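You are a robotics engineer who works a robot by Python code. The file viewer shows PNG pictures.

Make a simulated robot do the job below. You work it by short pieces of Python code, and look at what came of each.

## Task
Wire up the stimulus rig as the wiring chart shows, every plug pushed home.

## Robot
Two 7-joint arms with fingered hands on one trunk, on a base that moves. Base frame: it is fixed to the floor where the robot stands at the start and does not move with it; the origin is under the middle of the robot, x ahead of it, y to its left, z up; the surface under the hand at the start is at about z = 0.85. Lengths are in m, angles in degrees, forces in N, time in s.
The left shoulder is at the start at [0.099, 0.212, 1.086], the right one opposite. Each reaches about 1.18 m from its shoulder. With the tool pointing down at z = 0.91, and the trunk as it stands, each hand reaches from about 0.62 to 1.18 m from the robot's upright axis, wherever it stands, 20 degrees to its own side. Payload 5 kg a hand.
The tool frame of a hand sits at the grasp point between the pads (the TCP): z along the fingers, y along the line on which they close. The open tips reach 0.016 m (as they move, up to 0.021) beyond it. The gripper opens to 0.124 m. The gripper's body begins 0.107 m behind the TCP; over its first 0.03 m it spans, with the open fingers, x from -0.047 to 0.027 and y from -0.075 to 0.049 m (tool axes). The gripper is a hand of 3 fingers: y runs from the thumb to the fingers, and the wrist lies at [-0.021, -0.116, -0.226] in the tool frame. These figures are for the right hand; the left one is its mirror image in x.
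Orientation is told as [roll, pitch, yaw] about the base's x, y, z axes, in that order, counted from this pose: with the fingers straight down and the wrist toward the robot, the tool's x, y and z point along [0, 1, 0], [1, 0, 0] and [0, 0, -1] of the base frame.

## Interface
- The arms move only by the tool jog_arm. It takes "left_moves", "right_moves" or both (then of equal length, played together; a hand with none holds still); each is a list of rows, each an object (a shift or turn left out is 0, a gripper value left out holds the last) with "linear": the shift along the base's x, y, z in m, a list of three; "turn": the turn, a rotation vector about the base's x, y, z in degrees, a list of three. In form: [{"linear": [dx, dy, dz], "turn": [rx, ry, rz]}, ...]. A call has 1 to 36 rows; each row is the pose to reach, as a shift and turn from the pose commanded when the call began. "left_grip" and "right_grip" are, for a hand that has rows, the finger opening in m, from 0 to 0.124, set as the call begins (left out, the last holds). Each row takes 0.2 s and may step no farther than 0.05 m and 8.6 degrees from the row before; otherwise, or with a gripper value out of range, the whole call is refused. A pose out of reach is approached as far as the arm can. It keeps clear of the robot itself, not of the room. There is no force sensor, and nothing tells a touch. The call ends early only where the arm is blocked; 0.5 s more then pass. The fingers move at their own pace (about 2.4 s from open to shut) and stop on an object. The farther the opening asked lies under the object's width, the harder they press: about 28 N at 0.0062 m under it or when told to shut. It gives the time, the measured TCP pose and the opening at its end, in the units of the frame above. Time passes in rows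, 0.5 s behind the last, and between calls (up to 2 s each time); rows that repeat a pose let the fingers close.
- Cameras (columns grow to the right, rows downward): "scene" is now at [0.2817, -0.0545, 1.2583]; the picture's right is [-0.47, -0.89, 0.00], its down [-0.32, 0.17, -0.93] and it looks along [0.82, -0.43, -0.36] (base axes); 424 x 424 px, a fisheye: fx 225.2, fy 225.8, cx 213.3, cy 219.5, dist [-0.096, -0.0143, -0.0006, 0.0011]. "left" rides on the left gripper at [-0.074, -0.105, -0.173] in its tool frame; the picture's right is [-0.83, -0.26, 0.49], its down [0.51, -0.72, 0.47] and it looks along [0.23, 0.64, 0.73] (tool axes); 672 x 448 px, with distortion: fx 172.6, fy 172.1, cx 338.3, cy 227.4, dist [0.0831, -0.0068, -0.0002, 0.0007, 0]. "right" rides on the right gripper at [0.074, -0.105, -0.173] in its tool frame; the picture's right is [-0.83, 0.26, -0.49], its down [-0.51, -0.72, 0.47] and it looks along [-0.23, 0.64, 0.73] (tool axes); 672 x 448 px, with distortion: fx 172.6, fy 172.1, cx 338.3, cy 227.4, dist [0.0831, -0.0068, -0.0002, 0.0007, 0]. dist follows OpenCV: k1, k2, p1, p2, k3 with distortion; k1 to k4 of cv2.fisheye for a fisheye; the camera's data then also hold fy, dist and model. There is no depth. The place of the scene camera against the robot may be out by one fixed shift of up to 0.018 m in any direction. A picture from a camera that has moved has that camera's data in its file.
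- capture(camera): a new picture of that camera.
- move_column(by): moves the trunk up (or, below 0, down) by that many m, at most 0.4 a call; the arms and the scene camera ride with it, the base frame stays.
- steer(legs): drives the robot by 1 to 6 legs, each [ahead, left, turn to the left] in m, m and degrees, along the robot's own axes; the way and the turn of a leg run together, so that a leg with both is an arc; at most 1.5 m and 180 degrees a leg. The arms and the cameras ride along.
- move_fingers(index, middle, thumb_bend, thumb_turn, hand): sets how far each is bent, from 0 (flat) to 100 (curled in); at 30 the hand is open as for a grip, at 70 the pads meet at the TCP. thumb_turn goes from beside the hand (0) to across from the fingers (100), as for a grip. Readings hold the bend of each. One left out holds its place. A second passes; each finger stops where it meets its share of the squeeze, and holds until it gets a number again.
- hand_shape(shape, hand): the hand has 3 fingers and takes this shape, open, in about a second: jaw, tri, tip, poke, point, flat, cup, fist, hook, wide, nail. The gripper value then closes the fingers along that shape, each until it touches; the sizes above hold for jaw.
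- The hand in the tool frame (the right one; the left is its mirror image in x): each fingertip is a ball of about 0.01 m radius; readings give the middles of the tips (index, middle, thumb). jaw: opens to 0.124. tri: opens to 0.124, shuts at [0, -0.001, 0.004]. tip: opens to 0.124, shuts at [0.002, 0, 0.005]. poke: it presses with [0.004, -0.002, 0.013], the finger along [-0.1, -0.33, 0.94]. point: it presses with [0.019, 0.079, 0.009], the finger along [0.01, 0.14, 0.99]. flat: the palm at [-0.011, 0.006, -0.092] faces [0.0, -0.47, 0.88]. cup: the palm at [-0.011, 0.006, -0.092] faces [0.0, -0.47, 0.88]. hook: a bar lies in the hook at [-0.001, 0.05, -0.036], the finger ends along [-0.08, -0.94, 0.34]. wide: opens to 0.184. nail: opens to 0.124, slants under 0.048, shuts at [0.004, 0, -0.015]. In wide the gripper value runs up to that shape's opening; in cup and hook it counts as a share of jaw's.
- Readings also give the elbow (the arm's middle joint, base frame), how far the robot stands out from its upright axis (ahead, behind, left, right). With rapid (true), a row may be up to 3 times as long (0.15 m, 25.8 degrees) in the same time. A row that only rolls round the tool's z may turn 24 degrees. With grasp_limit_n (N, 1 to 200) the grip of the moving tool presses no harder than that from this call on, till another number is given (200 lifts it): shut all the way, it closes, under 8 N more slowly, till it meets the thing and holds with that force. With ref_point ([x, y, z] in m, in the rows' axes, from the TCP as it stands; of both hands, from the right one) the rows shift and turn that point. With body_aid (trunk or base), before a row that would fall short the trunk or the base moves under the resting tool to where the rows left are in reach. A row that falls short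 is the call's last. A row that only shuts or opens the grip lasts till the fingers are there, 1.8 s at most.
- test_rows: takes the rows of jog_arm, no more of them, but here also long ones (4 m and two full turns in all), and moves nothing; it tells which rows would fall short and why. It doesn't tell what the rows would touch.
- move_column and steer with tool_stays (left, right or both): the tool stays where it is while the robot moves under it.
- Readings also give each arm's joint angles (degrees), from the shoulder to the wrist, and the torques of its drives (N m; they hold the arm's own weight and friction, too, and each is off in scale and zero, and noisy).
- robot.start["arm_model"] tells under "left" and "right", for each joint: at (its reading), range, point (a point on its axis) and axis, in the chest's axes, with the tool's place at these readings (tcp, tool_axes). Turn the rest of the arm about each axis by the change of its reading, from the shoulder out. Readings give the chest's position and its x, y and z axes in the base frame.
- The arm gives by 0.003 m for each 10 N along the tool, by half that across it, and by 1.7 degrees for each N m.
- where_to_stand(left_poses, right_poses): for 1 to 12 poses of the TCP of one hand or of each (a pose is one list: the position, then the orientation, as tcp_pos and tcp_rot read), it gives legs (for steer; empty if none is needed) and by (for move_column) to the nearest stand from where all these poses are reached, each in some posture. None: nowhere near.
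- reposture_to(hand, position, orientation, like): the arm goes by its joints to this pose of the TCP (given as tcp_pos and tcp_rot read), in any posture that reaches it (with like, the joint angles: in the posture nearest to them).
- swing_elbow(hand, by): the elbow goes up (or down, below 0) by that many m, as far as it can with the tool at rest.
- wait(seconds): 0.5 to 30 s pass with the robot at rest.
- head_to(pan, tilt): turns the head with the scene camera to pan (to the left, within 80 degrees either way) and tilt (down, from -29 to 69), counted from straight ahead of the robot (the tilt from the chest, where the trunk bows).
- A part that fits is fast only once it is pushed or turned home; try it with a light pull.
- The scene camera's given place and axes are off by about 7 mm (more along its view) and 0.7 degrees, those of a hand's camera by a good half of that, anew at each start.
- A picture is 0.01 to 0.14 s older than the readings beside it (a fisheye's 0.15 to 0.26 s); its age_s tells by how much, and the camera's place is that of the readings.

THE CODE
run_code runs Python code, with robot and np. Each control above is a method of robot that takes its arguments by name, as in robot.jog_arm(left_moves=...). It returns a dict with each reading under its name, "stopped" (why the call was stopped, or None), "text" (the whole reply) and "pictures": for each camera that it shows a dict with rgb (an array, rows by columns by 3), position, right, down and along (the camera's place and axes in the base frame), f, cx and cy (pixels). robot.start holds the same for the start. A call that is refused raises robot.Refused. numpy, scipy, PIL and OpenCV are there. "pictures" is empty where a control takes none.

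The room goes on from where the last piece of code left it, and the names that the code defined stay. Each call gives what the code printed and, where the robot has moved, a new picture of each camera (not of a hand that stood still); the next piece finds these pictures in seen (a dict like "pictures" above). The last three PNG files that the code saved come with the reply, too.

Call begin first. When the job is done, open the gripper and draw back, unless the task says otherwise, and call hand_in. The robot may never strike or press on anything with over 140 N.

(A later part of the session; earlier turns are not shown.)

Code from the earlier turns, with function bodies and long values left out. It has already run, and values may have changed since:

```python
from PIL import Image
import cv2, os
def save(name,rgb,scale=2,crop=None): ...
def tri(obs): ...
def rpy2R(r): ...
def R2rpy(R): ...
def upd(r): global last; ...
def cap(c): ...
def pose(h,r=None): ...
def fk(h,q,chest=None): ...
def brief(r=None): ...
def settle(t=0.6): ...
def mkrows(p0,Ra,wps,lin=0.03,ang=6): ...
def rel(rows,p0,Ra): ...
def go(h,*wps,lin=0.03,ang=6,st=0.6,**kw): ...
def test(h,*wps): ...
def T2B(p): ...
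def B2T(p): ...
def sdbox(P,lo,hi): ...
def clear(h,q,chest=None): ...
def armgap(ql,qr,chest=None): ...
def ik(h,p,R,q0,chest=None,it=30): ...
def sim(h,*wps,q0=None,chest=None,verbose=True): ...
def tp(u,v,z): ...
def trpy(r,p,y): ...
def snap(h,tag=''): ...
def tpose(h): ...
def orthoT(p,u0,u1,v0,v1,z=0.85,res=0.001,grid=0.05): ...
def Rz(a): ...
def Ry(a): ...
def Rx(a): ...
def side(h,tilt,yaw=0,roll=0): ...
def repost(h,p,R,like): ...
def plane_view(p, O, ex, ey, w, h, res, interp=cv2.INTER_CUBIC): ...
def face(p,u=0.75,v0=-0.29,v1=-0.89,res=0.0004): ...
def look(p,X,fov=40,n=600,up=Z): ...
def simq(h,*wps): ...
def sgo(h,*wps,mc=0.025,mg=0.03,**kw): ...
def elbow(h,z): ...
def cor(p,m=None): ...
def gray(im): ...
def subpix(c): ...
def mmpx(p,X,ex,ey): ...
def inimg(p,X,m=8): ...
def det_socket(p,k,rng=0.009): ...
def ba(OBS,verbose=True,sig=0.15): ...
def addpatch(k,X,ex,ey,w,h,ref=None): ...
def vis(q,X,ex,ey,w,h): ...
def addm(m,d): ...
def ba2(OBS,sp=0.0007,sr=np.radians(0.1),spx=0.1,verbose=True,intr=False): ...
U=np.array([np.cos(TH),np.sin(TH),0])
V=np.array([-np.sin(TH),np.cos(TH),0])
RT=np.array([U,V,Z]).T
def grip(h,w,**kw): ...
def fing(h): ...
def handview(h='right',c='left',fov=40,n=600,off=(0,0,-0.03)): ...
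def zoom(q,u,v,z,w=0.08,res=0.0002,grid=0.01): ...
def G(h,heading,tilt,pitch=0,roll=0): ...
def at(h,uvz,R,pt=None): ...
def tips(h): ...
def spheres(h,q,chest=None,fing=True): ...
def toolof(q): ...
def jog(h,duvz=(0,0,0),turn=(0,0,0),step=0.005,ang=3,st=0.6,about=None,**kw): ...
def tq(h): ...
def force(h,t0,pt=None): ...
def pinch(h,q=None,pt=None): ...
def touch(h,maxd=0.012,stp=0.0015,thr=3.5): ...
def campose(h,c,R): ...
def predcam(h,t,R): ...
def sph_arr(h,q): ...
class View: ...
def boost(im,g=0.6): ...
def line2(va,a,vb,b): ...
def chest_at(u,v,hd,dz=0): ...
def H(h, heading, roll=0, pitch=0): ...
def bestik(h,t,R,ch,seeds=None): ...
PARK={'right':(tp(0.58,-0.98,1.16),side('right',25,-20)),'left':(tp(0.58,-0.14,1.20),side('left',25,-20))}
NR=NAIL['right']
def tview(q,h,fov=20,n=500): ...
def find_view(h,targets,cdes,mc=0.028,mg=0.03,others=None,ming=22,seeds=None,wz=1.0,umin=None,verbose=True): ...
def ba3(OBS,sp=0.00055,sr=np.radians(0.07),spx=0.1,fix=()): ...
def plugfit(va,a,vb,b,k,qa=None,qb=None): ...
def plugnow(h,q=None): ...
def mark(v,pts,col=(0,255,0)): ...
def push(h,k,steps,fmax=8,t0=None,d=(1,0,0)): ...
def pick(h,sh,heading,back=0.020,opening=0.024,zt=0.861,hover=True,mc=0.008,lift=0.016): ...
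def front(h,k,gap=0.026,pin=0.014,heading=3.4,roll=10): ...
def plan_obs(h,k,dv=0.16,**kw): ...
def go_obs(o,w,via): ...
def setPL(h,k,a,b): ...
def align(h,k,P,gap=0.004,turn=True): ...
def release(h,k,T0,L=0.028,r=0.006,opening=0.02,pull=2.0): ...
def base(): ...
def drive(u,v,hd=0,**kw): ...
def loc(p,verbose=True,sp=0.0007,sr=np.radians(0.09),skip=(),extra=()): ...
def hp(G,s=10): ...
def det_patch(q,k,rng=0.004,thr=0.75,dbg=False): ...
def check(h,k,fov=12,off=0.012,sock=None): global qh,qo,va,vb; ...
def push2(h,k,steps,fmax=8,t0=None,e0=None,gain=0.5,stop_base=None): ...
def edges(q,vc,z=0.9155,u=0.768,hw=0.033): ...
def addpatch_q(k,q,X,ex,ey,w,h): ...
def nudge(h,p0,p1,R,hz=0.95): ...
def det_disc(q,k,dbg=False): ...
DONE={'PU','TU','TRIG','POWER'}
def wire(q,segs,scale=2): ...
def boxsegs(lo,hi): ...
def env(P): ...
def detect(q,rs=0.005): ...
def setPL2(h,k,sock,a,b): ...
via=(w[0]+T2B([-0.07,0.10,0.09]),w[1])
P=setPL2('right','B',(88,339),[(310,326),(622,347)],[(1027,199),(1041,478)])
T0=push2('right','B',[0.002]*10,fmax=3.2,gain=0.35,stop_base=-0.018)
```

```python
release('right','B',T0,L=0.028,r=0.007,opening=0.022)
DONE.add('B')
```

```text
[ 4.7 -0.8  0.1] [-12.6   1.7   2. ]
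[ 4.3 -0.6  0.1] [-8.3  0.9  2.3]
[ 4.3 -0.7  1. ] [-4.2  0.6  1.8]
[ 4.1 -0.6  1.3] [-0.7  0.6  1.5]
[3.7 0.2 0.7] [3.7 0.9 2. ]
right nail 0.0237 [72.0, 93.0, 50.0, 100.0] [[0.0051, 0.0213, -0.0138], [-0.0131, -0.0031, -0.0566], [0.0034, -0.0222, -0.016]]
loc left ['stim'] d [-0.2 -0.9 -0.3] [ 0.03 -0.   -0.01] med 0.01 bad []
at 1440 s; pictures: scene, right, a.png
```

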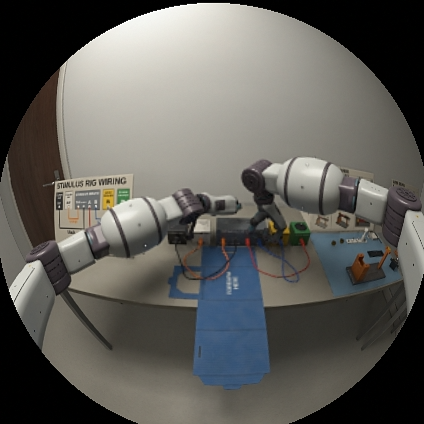

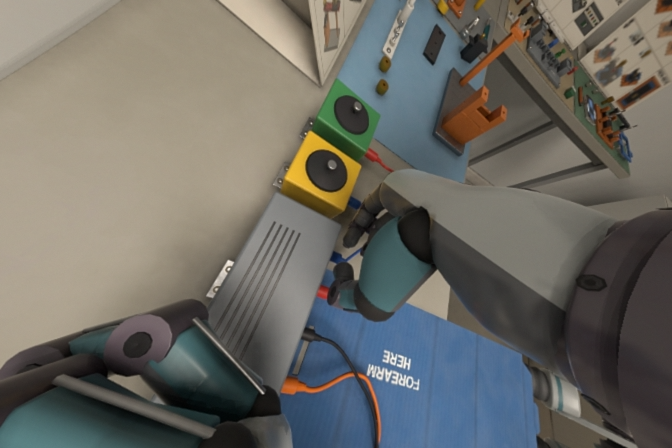

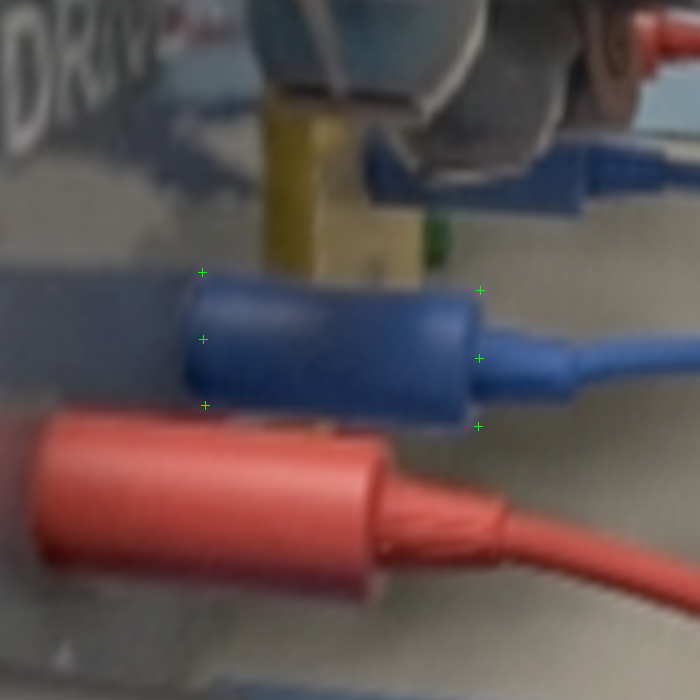

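```python
sgo('left',via,mc=0.02,mg=0.015,lin=0.012)
wl=(tp(0.53,-0.09,1.26),PARK['left'][1]); wl0=(tp(0.68,-0.32,1.2),PARK['left'][1])
sgo('left',wl0,wl); elbow('left',1.18)
sgo('right',at('right',[0.68,-0.65,1.0],H('right',10,15),NR),mc=-0.01,lin=0.015)
ims=[];QS=[]
for vc in(-0.76,-0.57,-0.39):
    R=H('right',35,5); t=campose('right',[0.735,vc,1.14],R)[0]
    sgo('right',(t,R),lin=0.02); q=loc(snap('right')); QS.append(q); print(B2T(q['position']))
    im=boost(plane_view(q,tp(0.725,vc,0.882),-V,-U,0.22,0.09,0.00016),0.75).copy()
    for u_ in(0.7477,0.7197):
        r_=int(round((0.77-u_)/0.00016))
        for c in range(0,im.shape[1],12): cv2.circle(im,(c,r_),0,(255,0,255),-1)
    ims.append(im)
Image.fromarray(np.vstack(ims)).save('a.png')
```

```text
left [ 0.8009 -0.4013  1.046 ] [ 64.8  -3.6 -87.5] q [97.8, 42.1, -76.4, 98.0, 43.1, -24.7, -35.7] elz 1.1414 (0.121, 'knuckle', 'boxes')
  resid left [-0.0027 -0.001  -0.0003] [ 0.2592  0.2506 -0.1005]
left [ 0.5325 -0.0885  1.2603] [ 25.2  -0.3 -69.9] q [118.4, 76.4, -64.5, 111.2, 104.8, -71.8, -42.2] elz 1.2782 (0.324, 'knuckle', 'chart')
right [ 0.6765 -0.6461  0.9848] [  0.2  15.  -80.3] q [121.8, 37.6, -100.4, 92.4, 78.9, -98.7, 135.9] elz 1.2885 (0.096, 'knuckle', 'boxes')
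  resid right [ 0.0025 -0.0007  0.0007] [ 0.1709 -0.36   -0.2349]
right [ 0.7231 -0.8755  0.9578] [ -0.4   5.  -54.8] q [122.6, 53.1, -107.3, 89.5, 61.8, -81.2, 97.6] elz 1.2819 (0.092, 'knuckle', 'boxes')
loc right ['dWR', 'dEL'] d [ 0.3 -0.6 -0.6] [0.   0.   0.04] med 0.04 bad []
[ 0.7329 -0.7576  1.1351]
right [ 0.7267 -0.6873  0.9586] [  0.4   5.1 -54.8] q [122.5, 38.4, -106.0, 91.0, 64.5, -88.6, 111.6] elz 1.2871 (0.054, 'knuckle', 'knobs')
loc right ['ventL', 'ventR2', 'dWR'] d [-0.3  0.9  0.1] [-0.04  0.08  0.01] med 0.18 bad []
[ 0.735  -0.5702  1.1355]
  resid right [-0.0021 -0.0013 -0.0004] [0.3139 0.0373 0.2915]
right [ 0.7275 -0.5041  0.9589] [ -0.1   4.7 -55.3] q [120.1, 20.2, -103.1, 82.5, 67.2, -94.9, 119.8] elz 1.2736 (0.055, 'knuckle', 'boxes')
loc right ['ventL'] d [-0.8  0.  -0.1] [-0.   -0.05 -0.  ] med 0.02 bad []
[ 0.7369 -0.386   1.1354]
at 1463 s; pictures: scene, right, left, a.png
```

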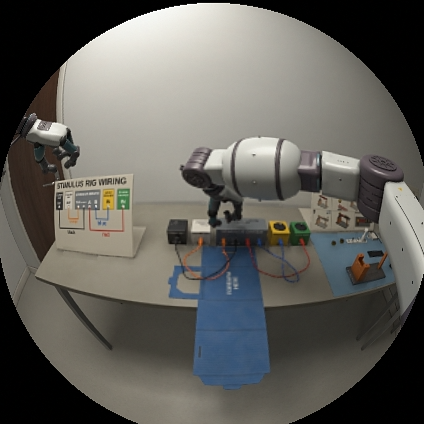

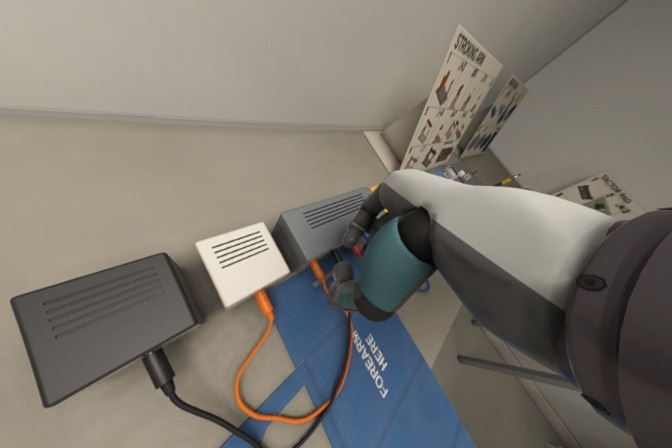

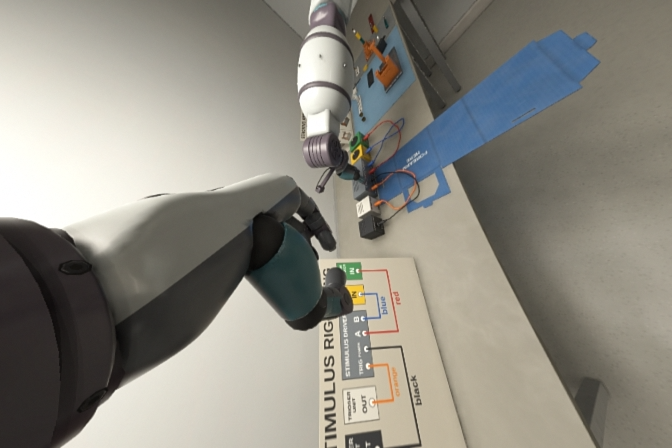

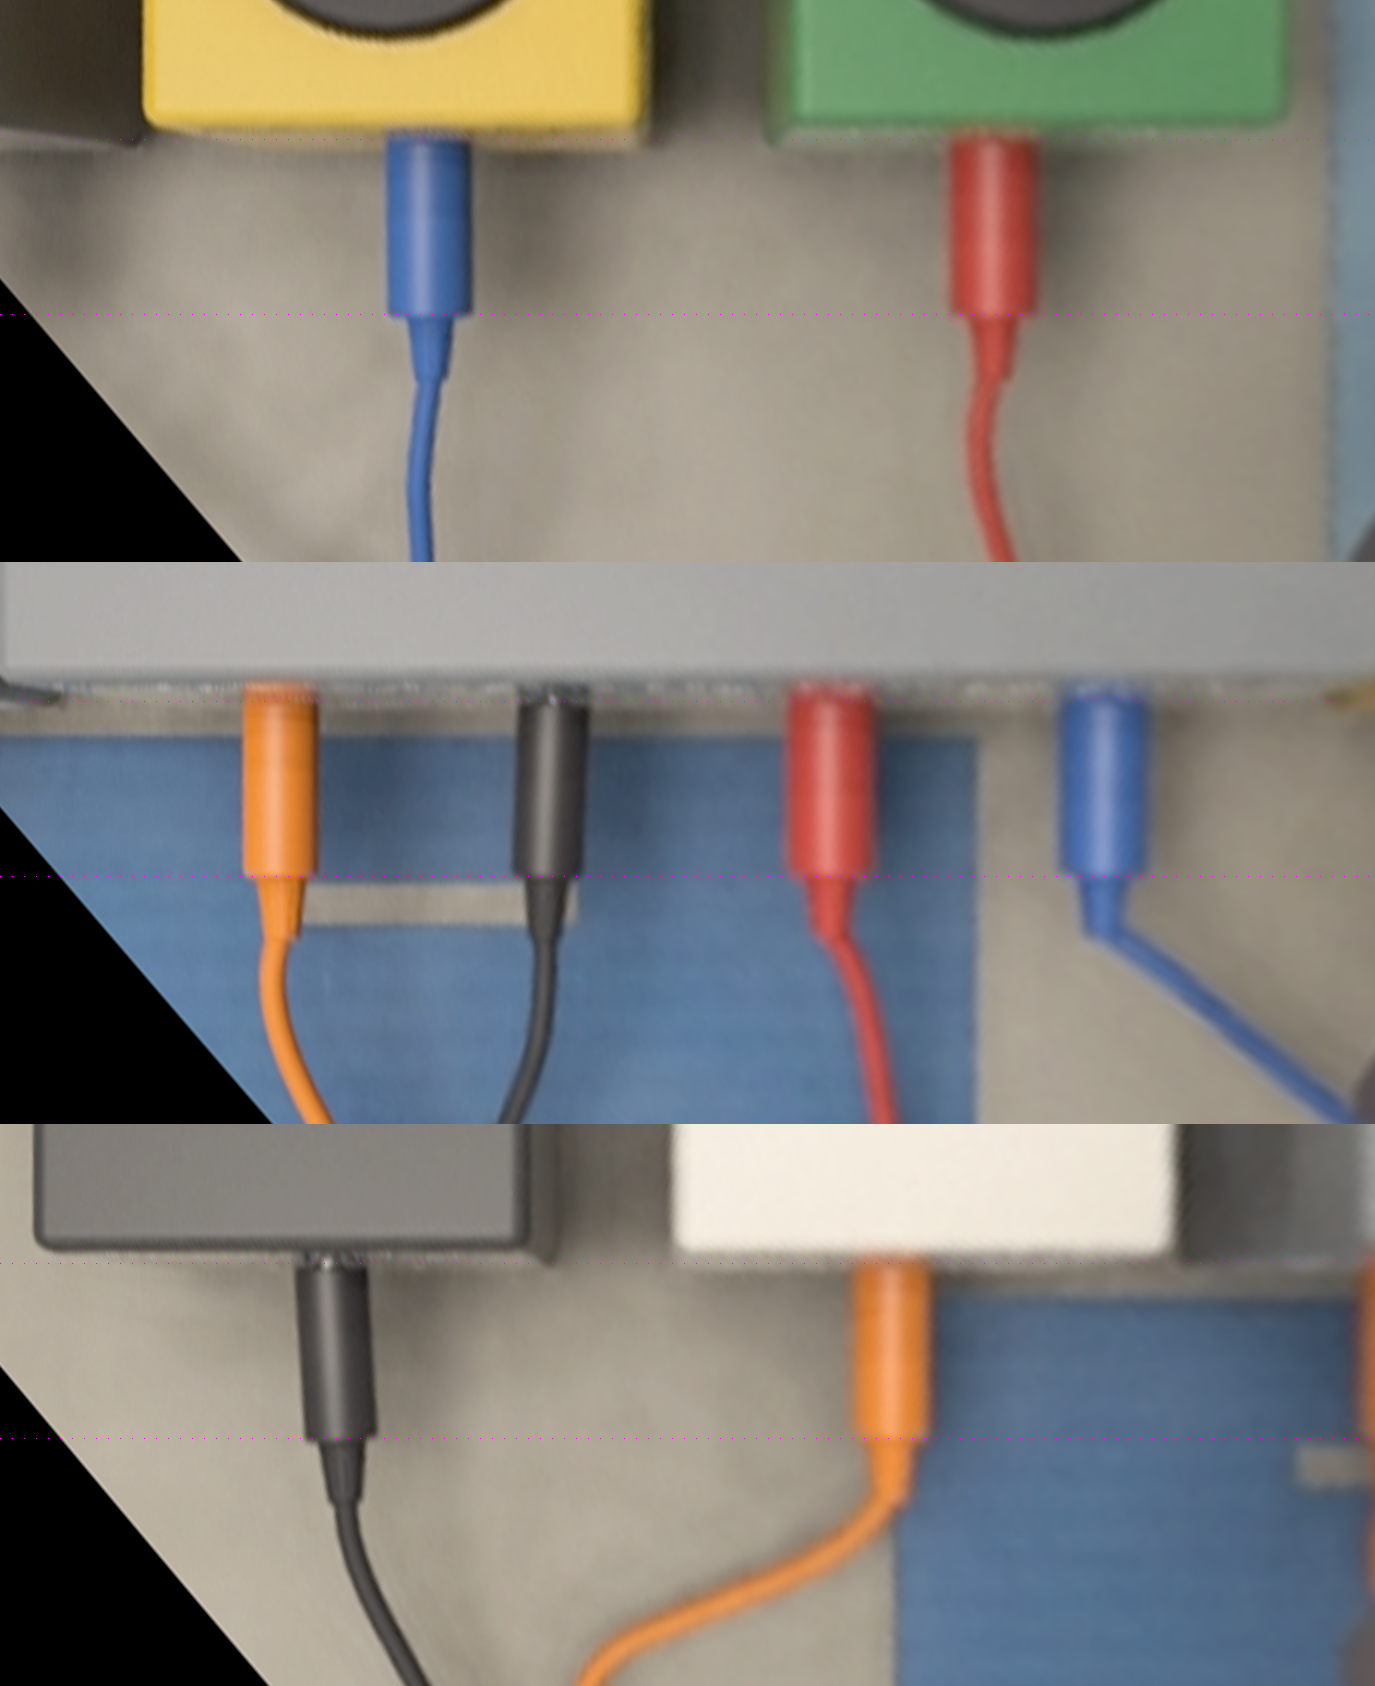

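```python
w1=at('right',[0.66,-0.62,1.10],H('right',60,0),NR); w2=at('right',[0.60,-0.74,1.14],H('right',90,0),NR); wr=(tp(0.53,-0.82,1.26),RT@rpy2R([-25,0,70]))
sgo('right',w1,w2); elbow('right',1.18); sgo('right',wr); elbow('right',1.18)
drive(-0.20,-0.42)
for h in('left','right'): grip(h,0.10,grasp_limit_n=30)
settle(3.0); brief()
ps=cap('scene'); save('a.png',ps['rgb'],4,crop=(50,160,350,320))
ql=cor(snap('left')); qr=cor(snap('right'))
a=look(ql,tp(0.75,0.035,0.97),70,700); b=look(qr,tp(0.68,-0.57,0.87),62,700)
Image.fromarray(np.hstack([a,b])).save('b.png')
```

```text
resid right [0.0008 0.0019 0.0002] [ 0.2791 -0.1486 -0.2003]
right [ 0.5996 -0.746   1.1243] [-0.3  0.1  0.2] q [133.0, 65.6, -98.0, 118.0, 69.0, -72.3, 57.7] elz 1.3179 (0.254, 'knuckle', 'knobs')
  resid right [ 0.0016 -0.002   0.0001] [ 0.012   0.2233 -0.0998]
right [ 0.5281 -0.8183  1.2599] [-25.2  -0.1  70.1] q [98.4, 74.4, -39.9, 116.1, 98.7, -78.0, -34.6] elz 1.2352 (0.361, 'knuckle', 'stuff')
base [-0.2   -0.421 -0.3  ] (array([ 0.4557, -0.0516,  1.2614]), array([ 25.1,  -0.2, -71.7])) (array([ 0.4286, -0.7786,  1.2591]), array([-25. ,   0. ,  68.1]))
t 1486.0 base [-0.2676, -0.381, -10.0] chest [-0.2171, -0.3865, 1.2592] bow 25.8 trunk [-0.445, 0.119] out [0.693, 0.26, 0.737, 0.745]
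  left [0.4404, -0.1275, 1.2614] [25.1, -0.2, -81.4] w 0.1019 nail q [88.7, 66.2, -25.0, 111.2, 95.4, -86.7, -39.5] el [0.1064, 0.21, 1.1835]
  right [0.2909, -0.8411, 1.2591] [-25.0, 0.0, 58.4] w 0.0984 nail q [87.5, 68.4, -24.1, 116.0, 94.6, -85.8, -33.6] el [-0.1336, -1.0616, 1.1863]
at 1486 s; pictures: scene, right, left, a.png, b.png
```

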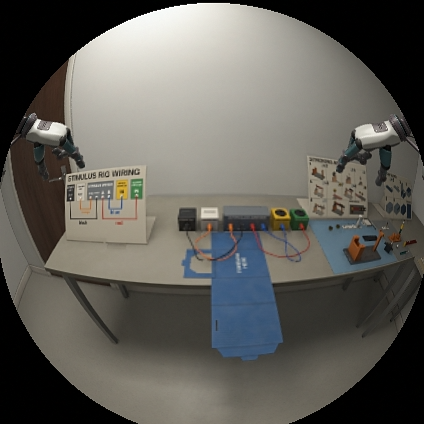

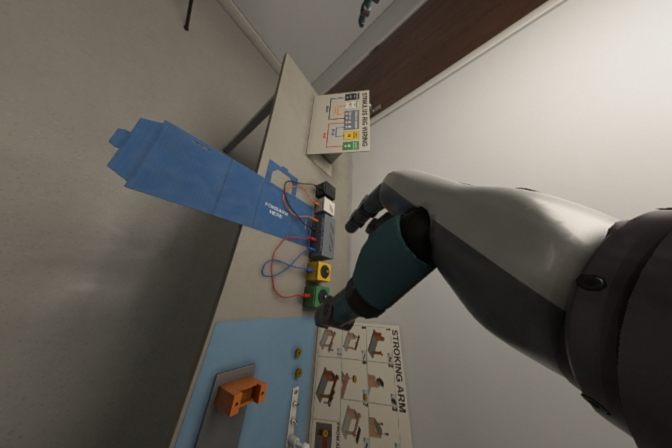

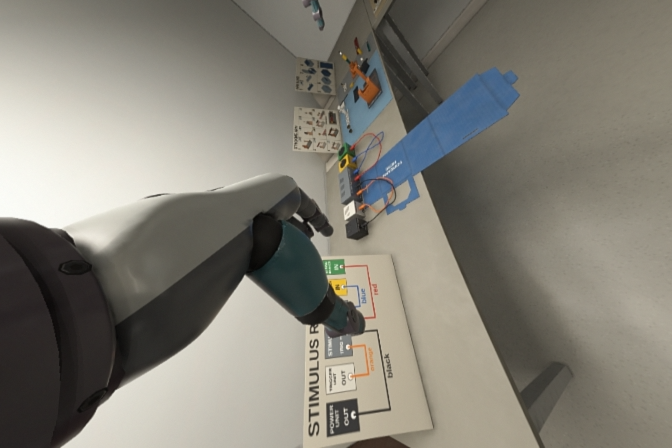

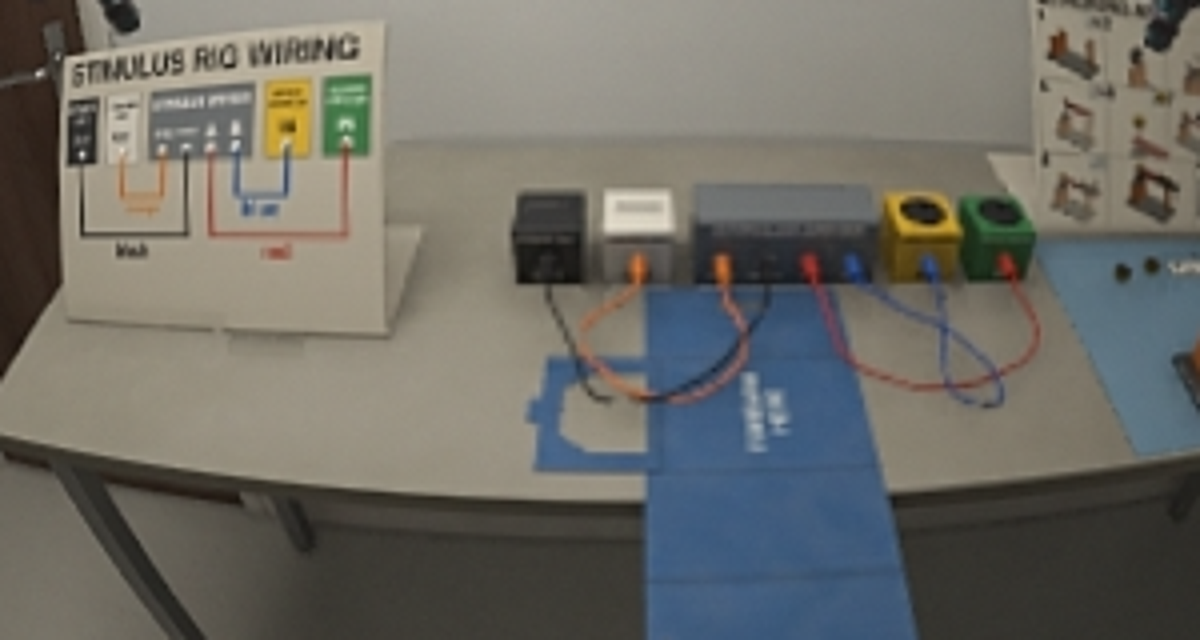

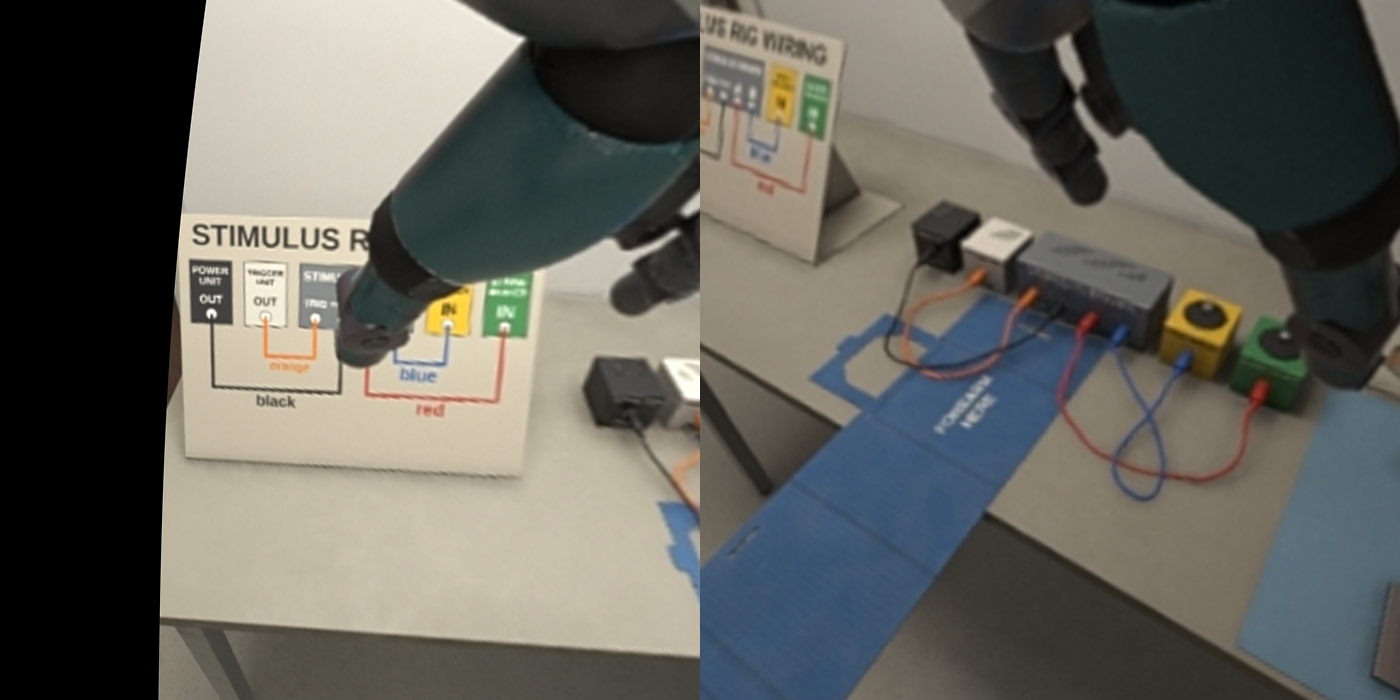

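Request:
hand_in()

```text
Handed in.
```

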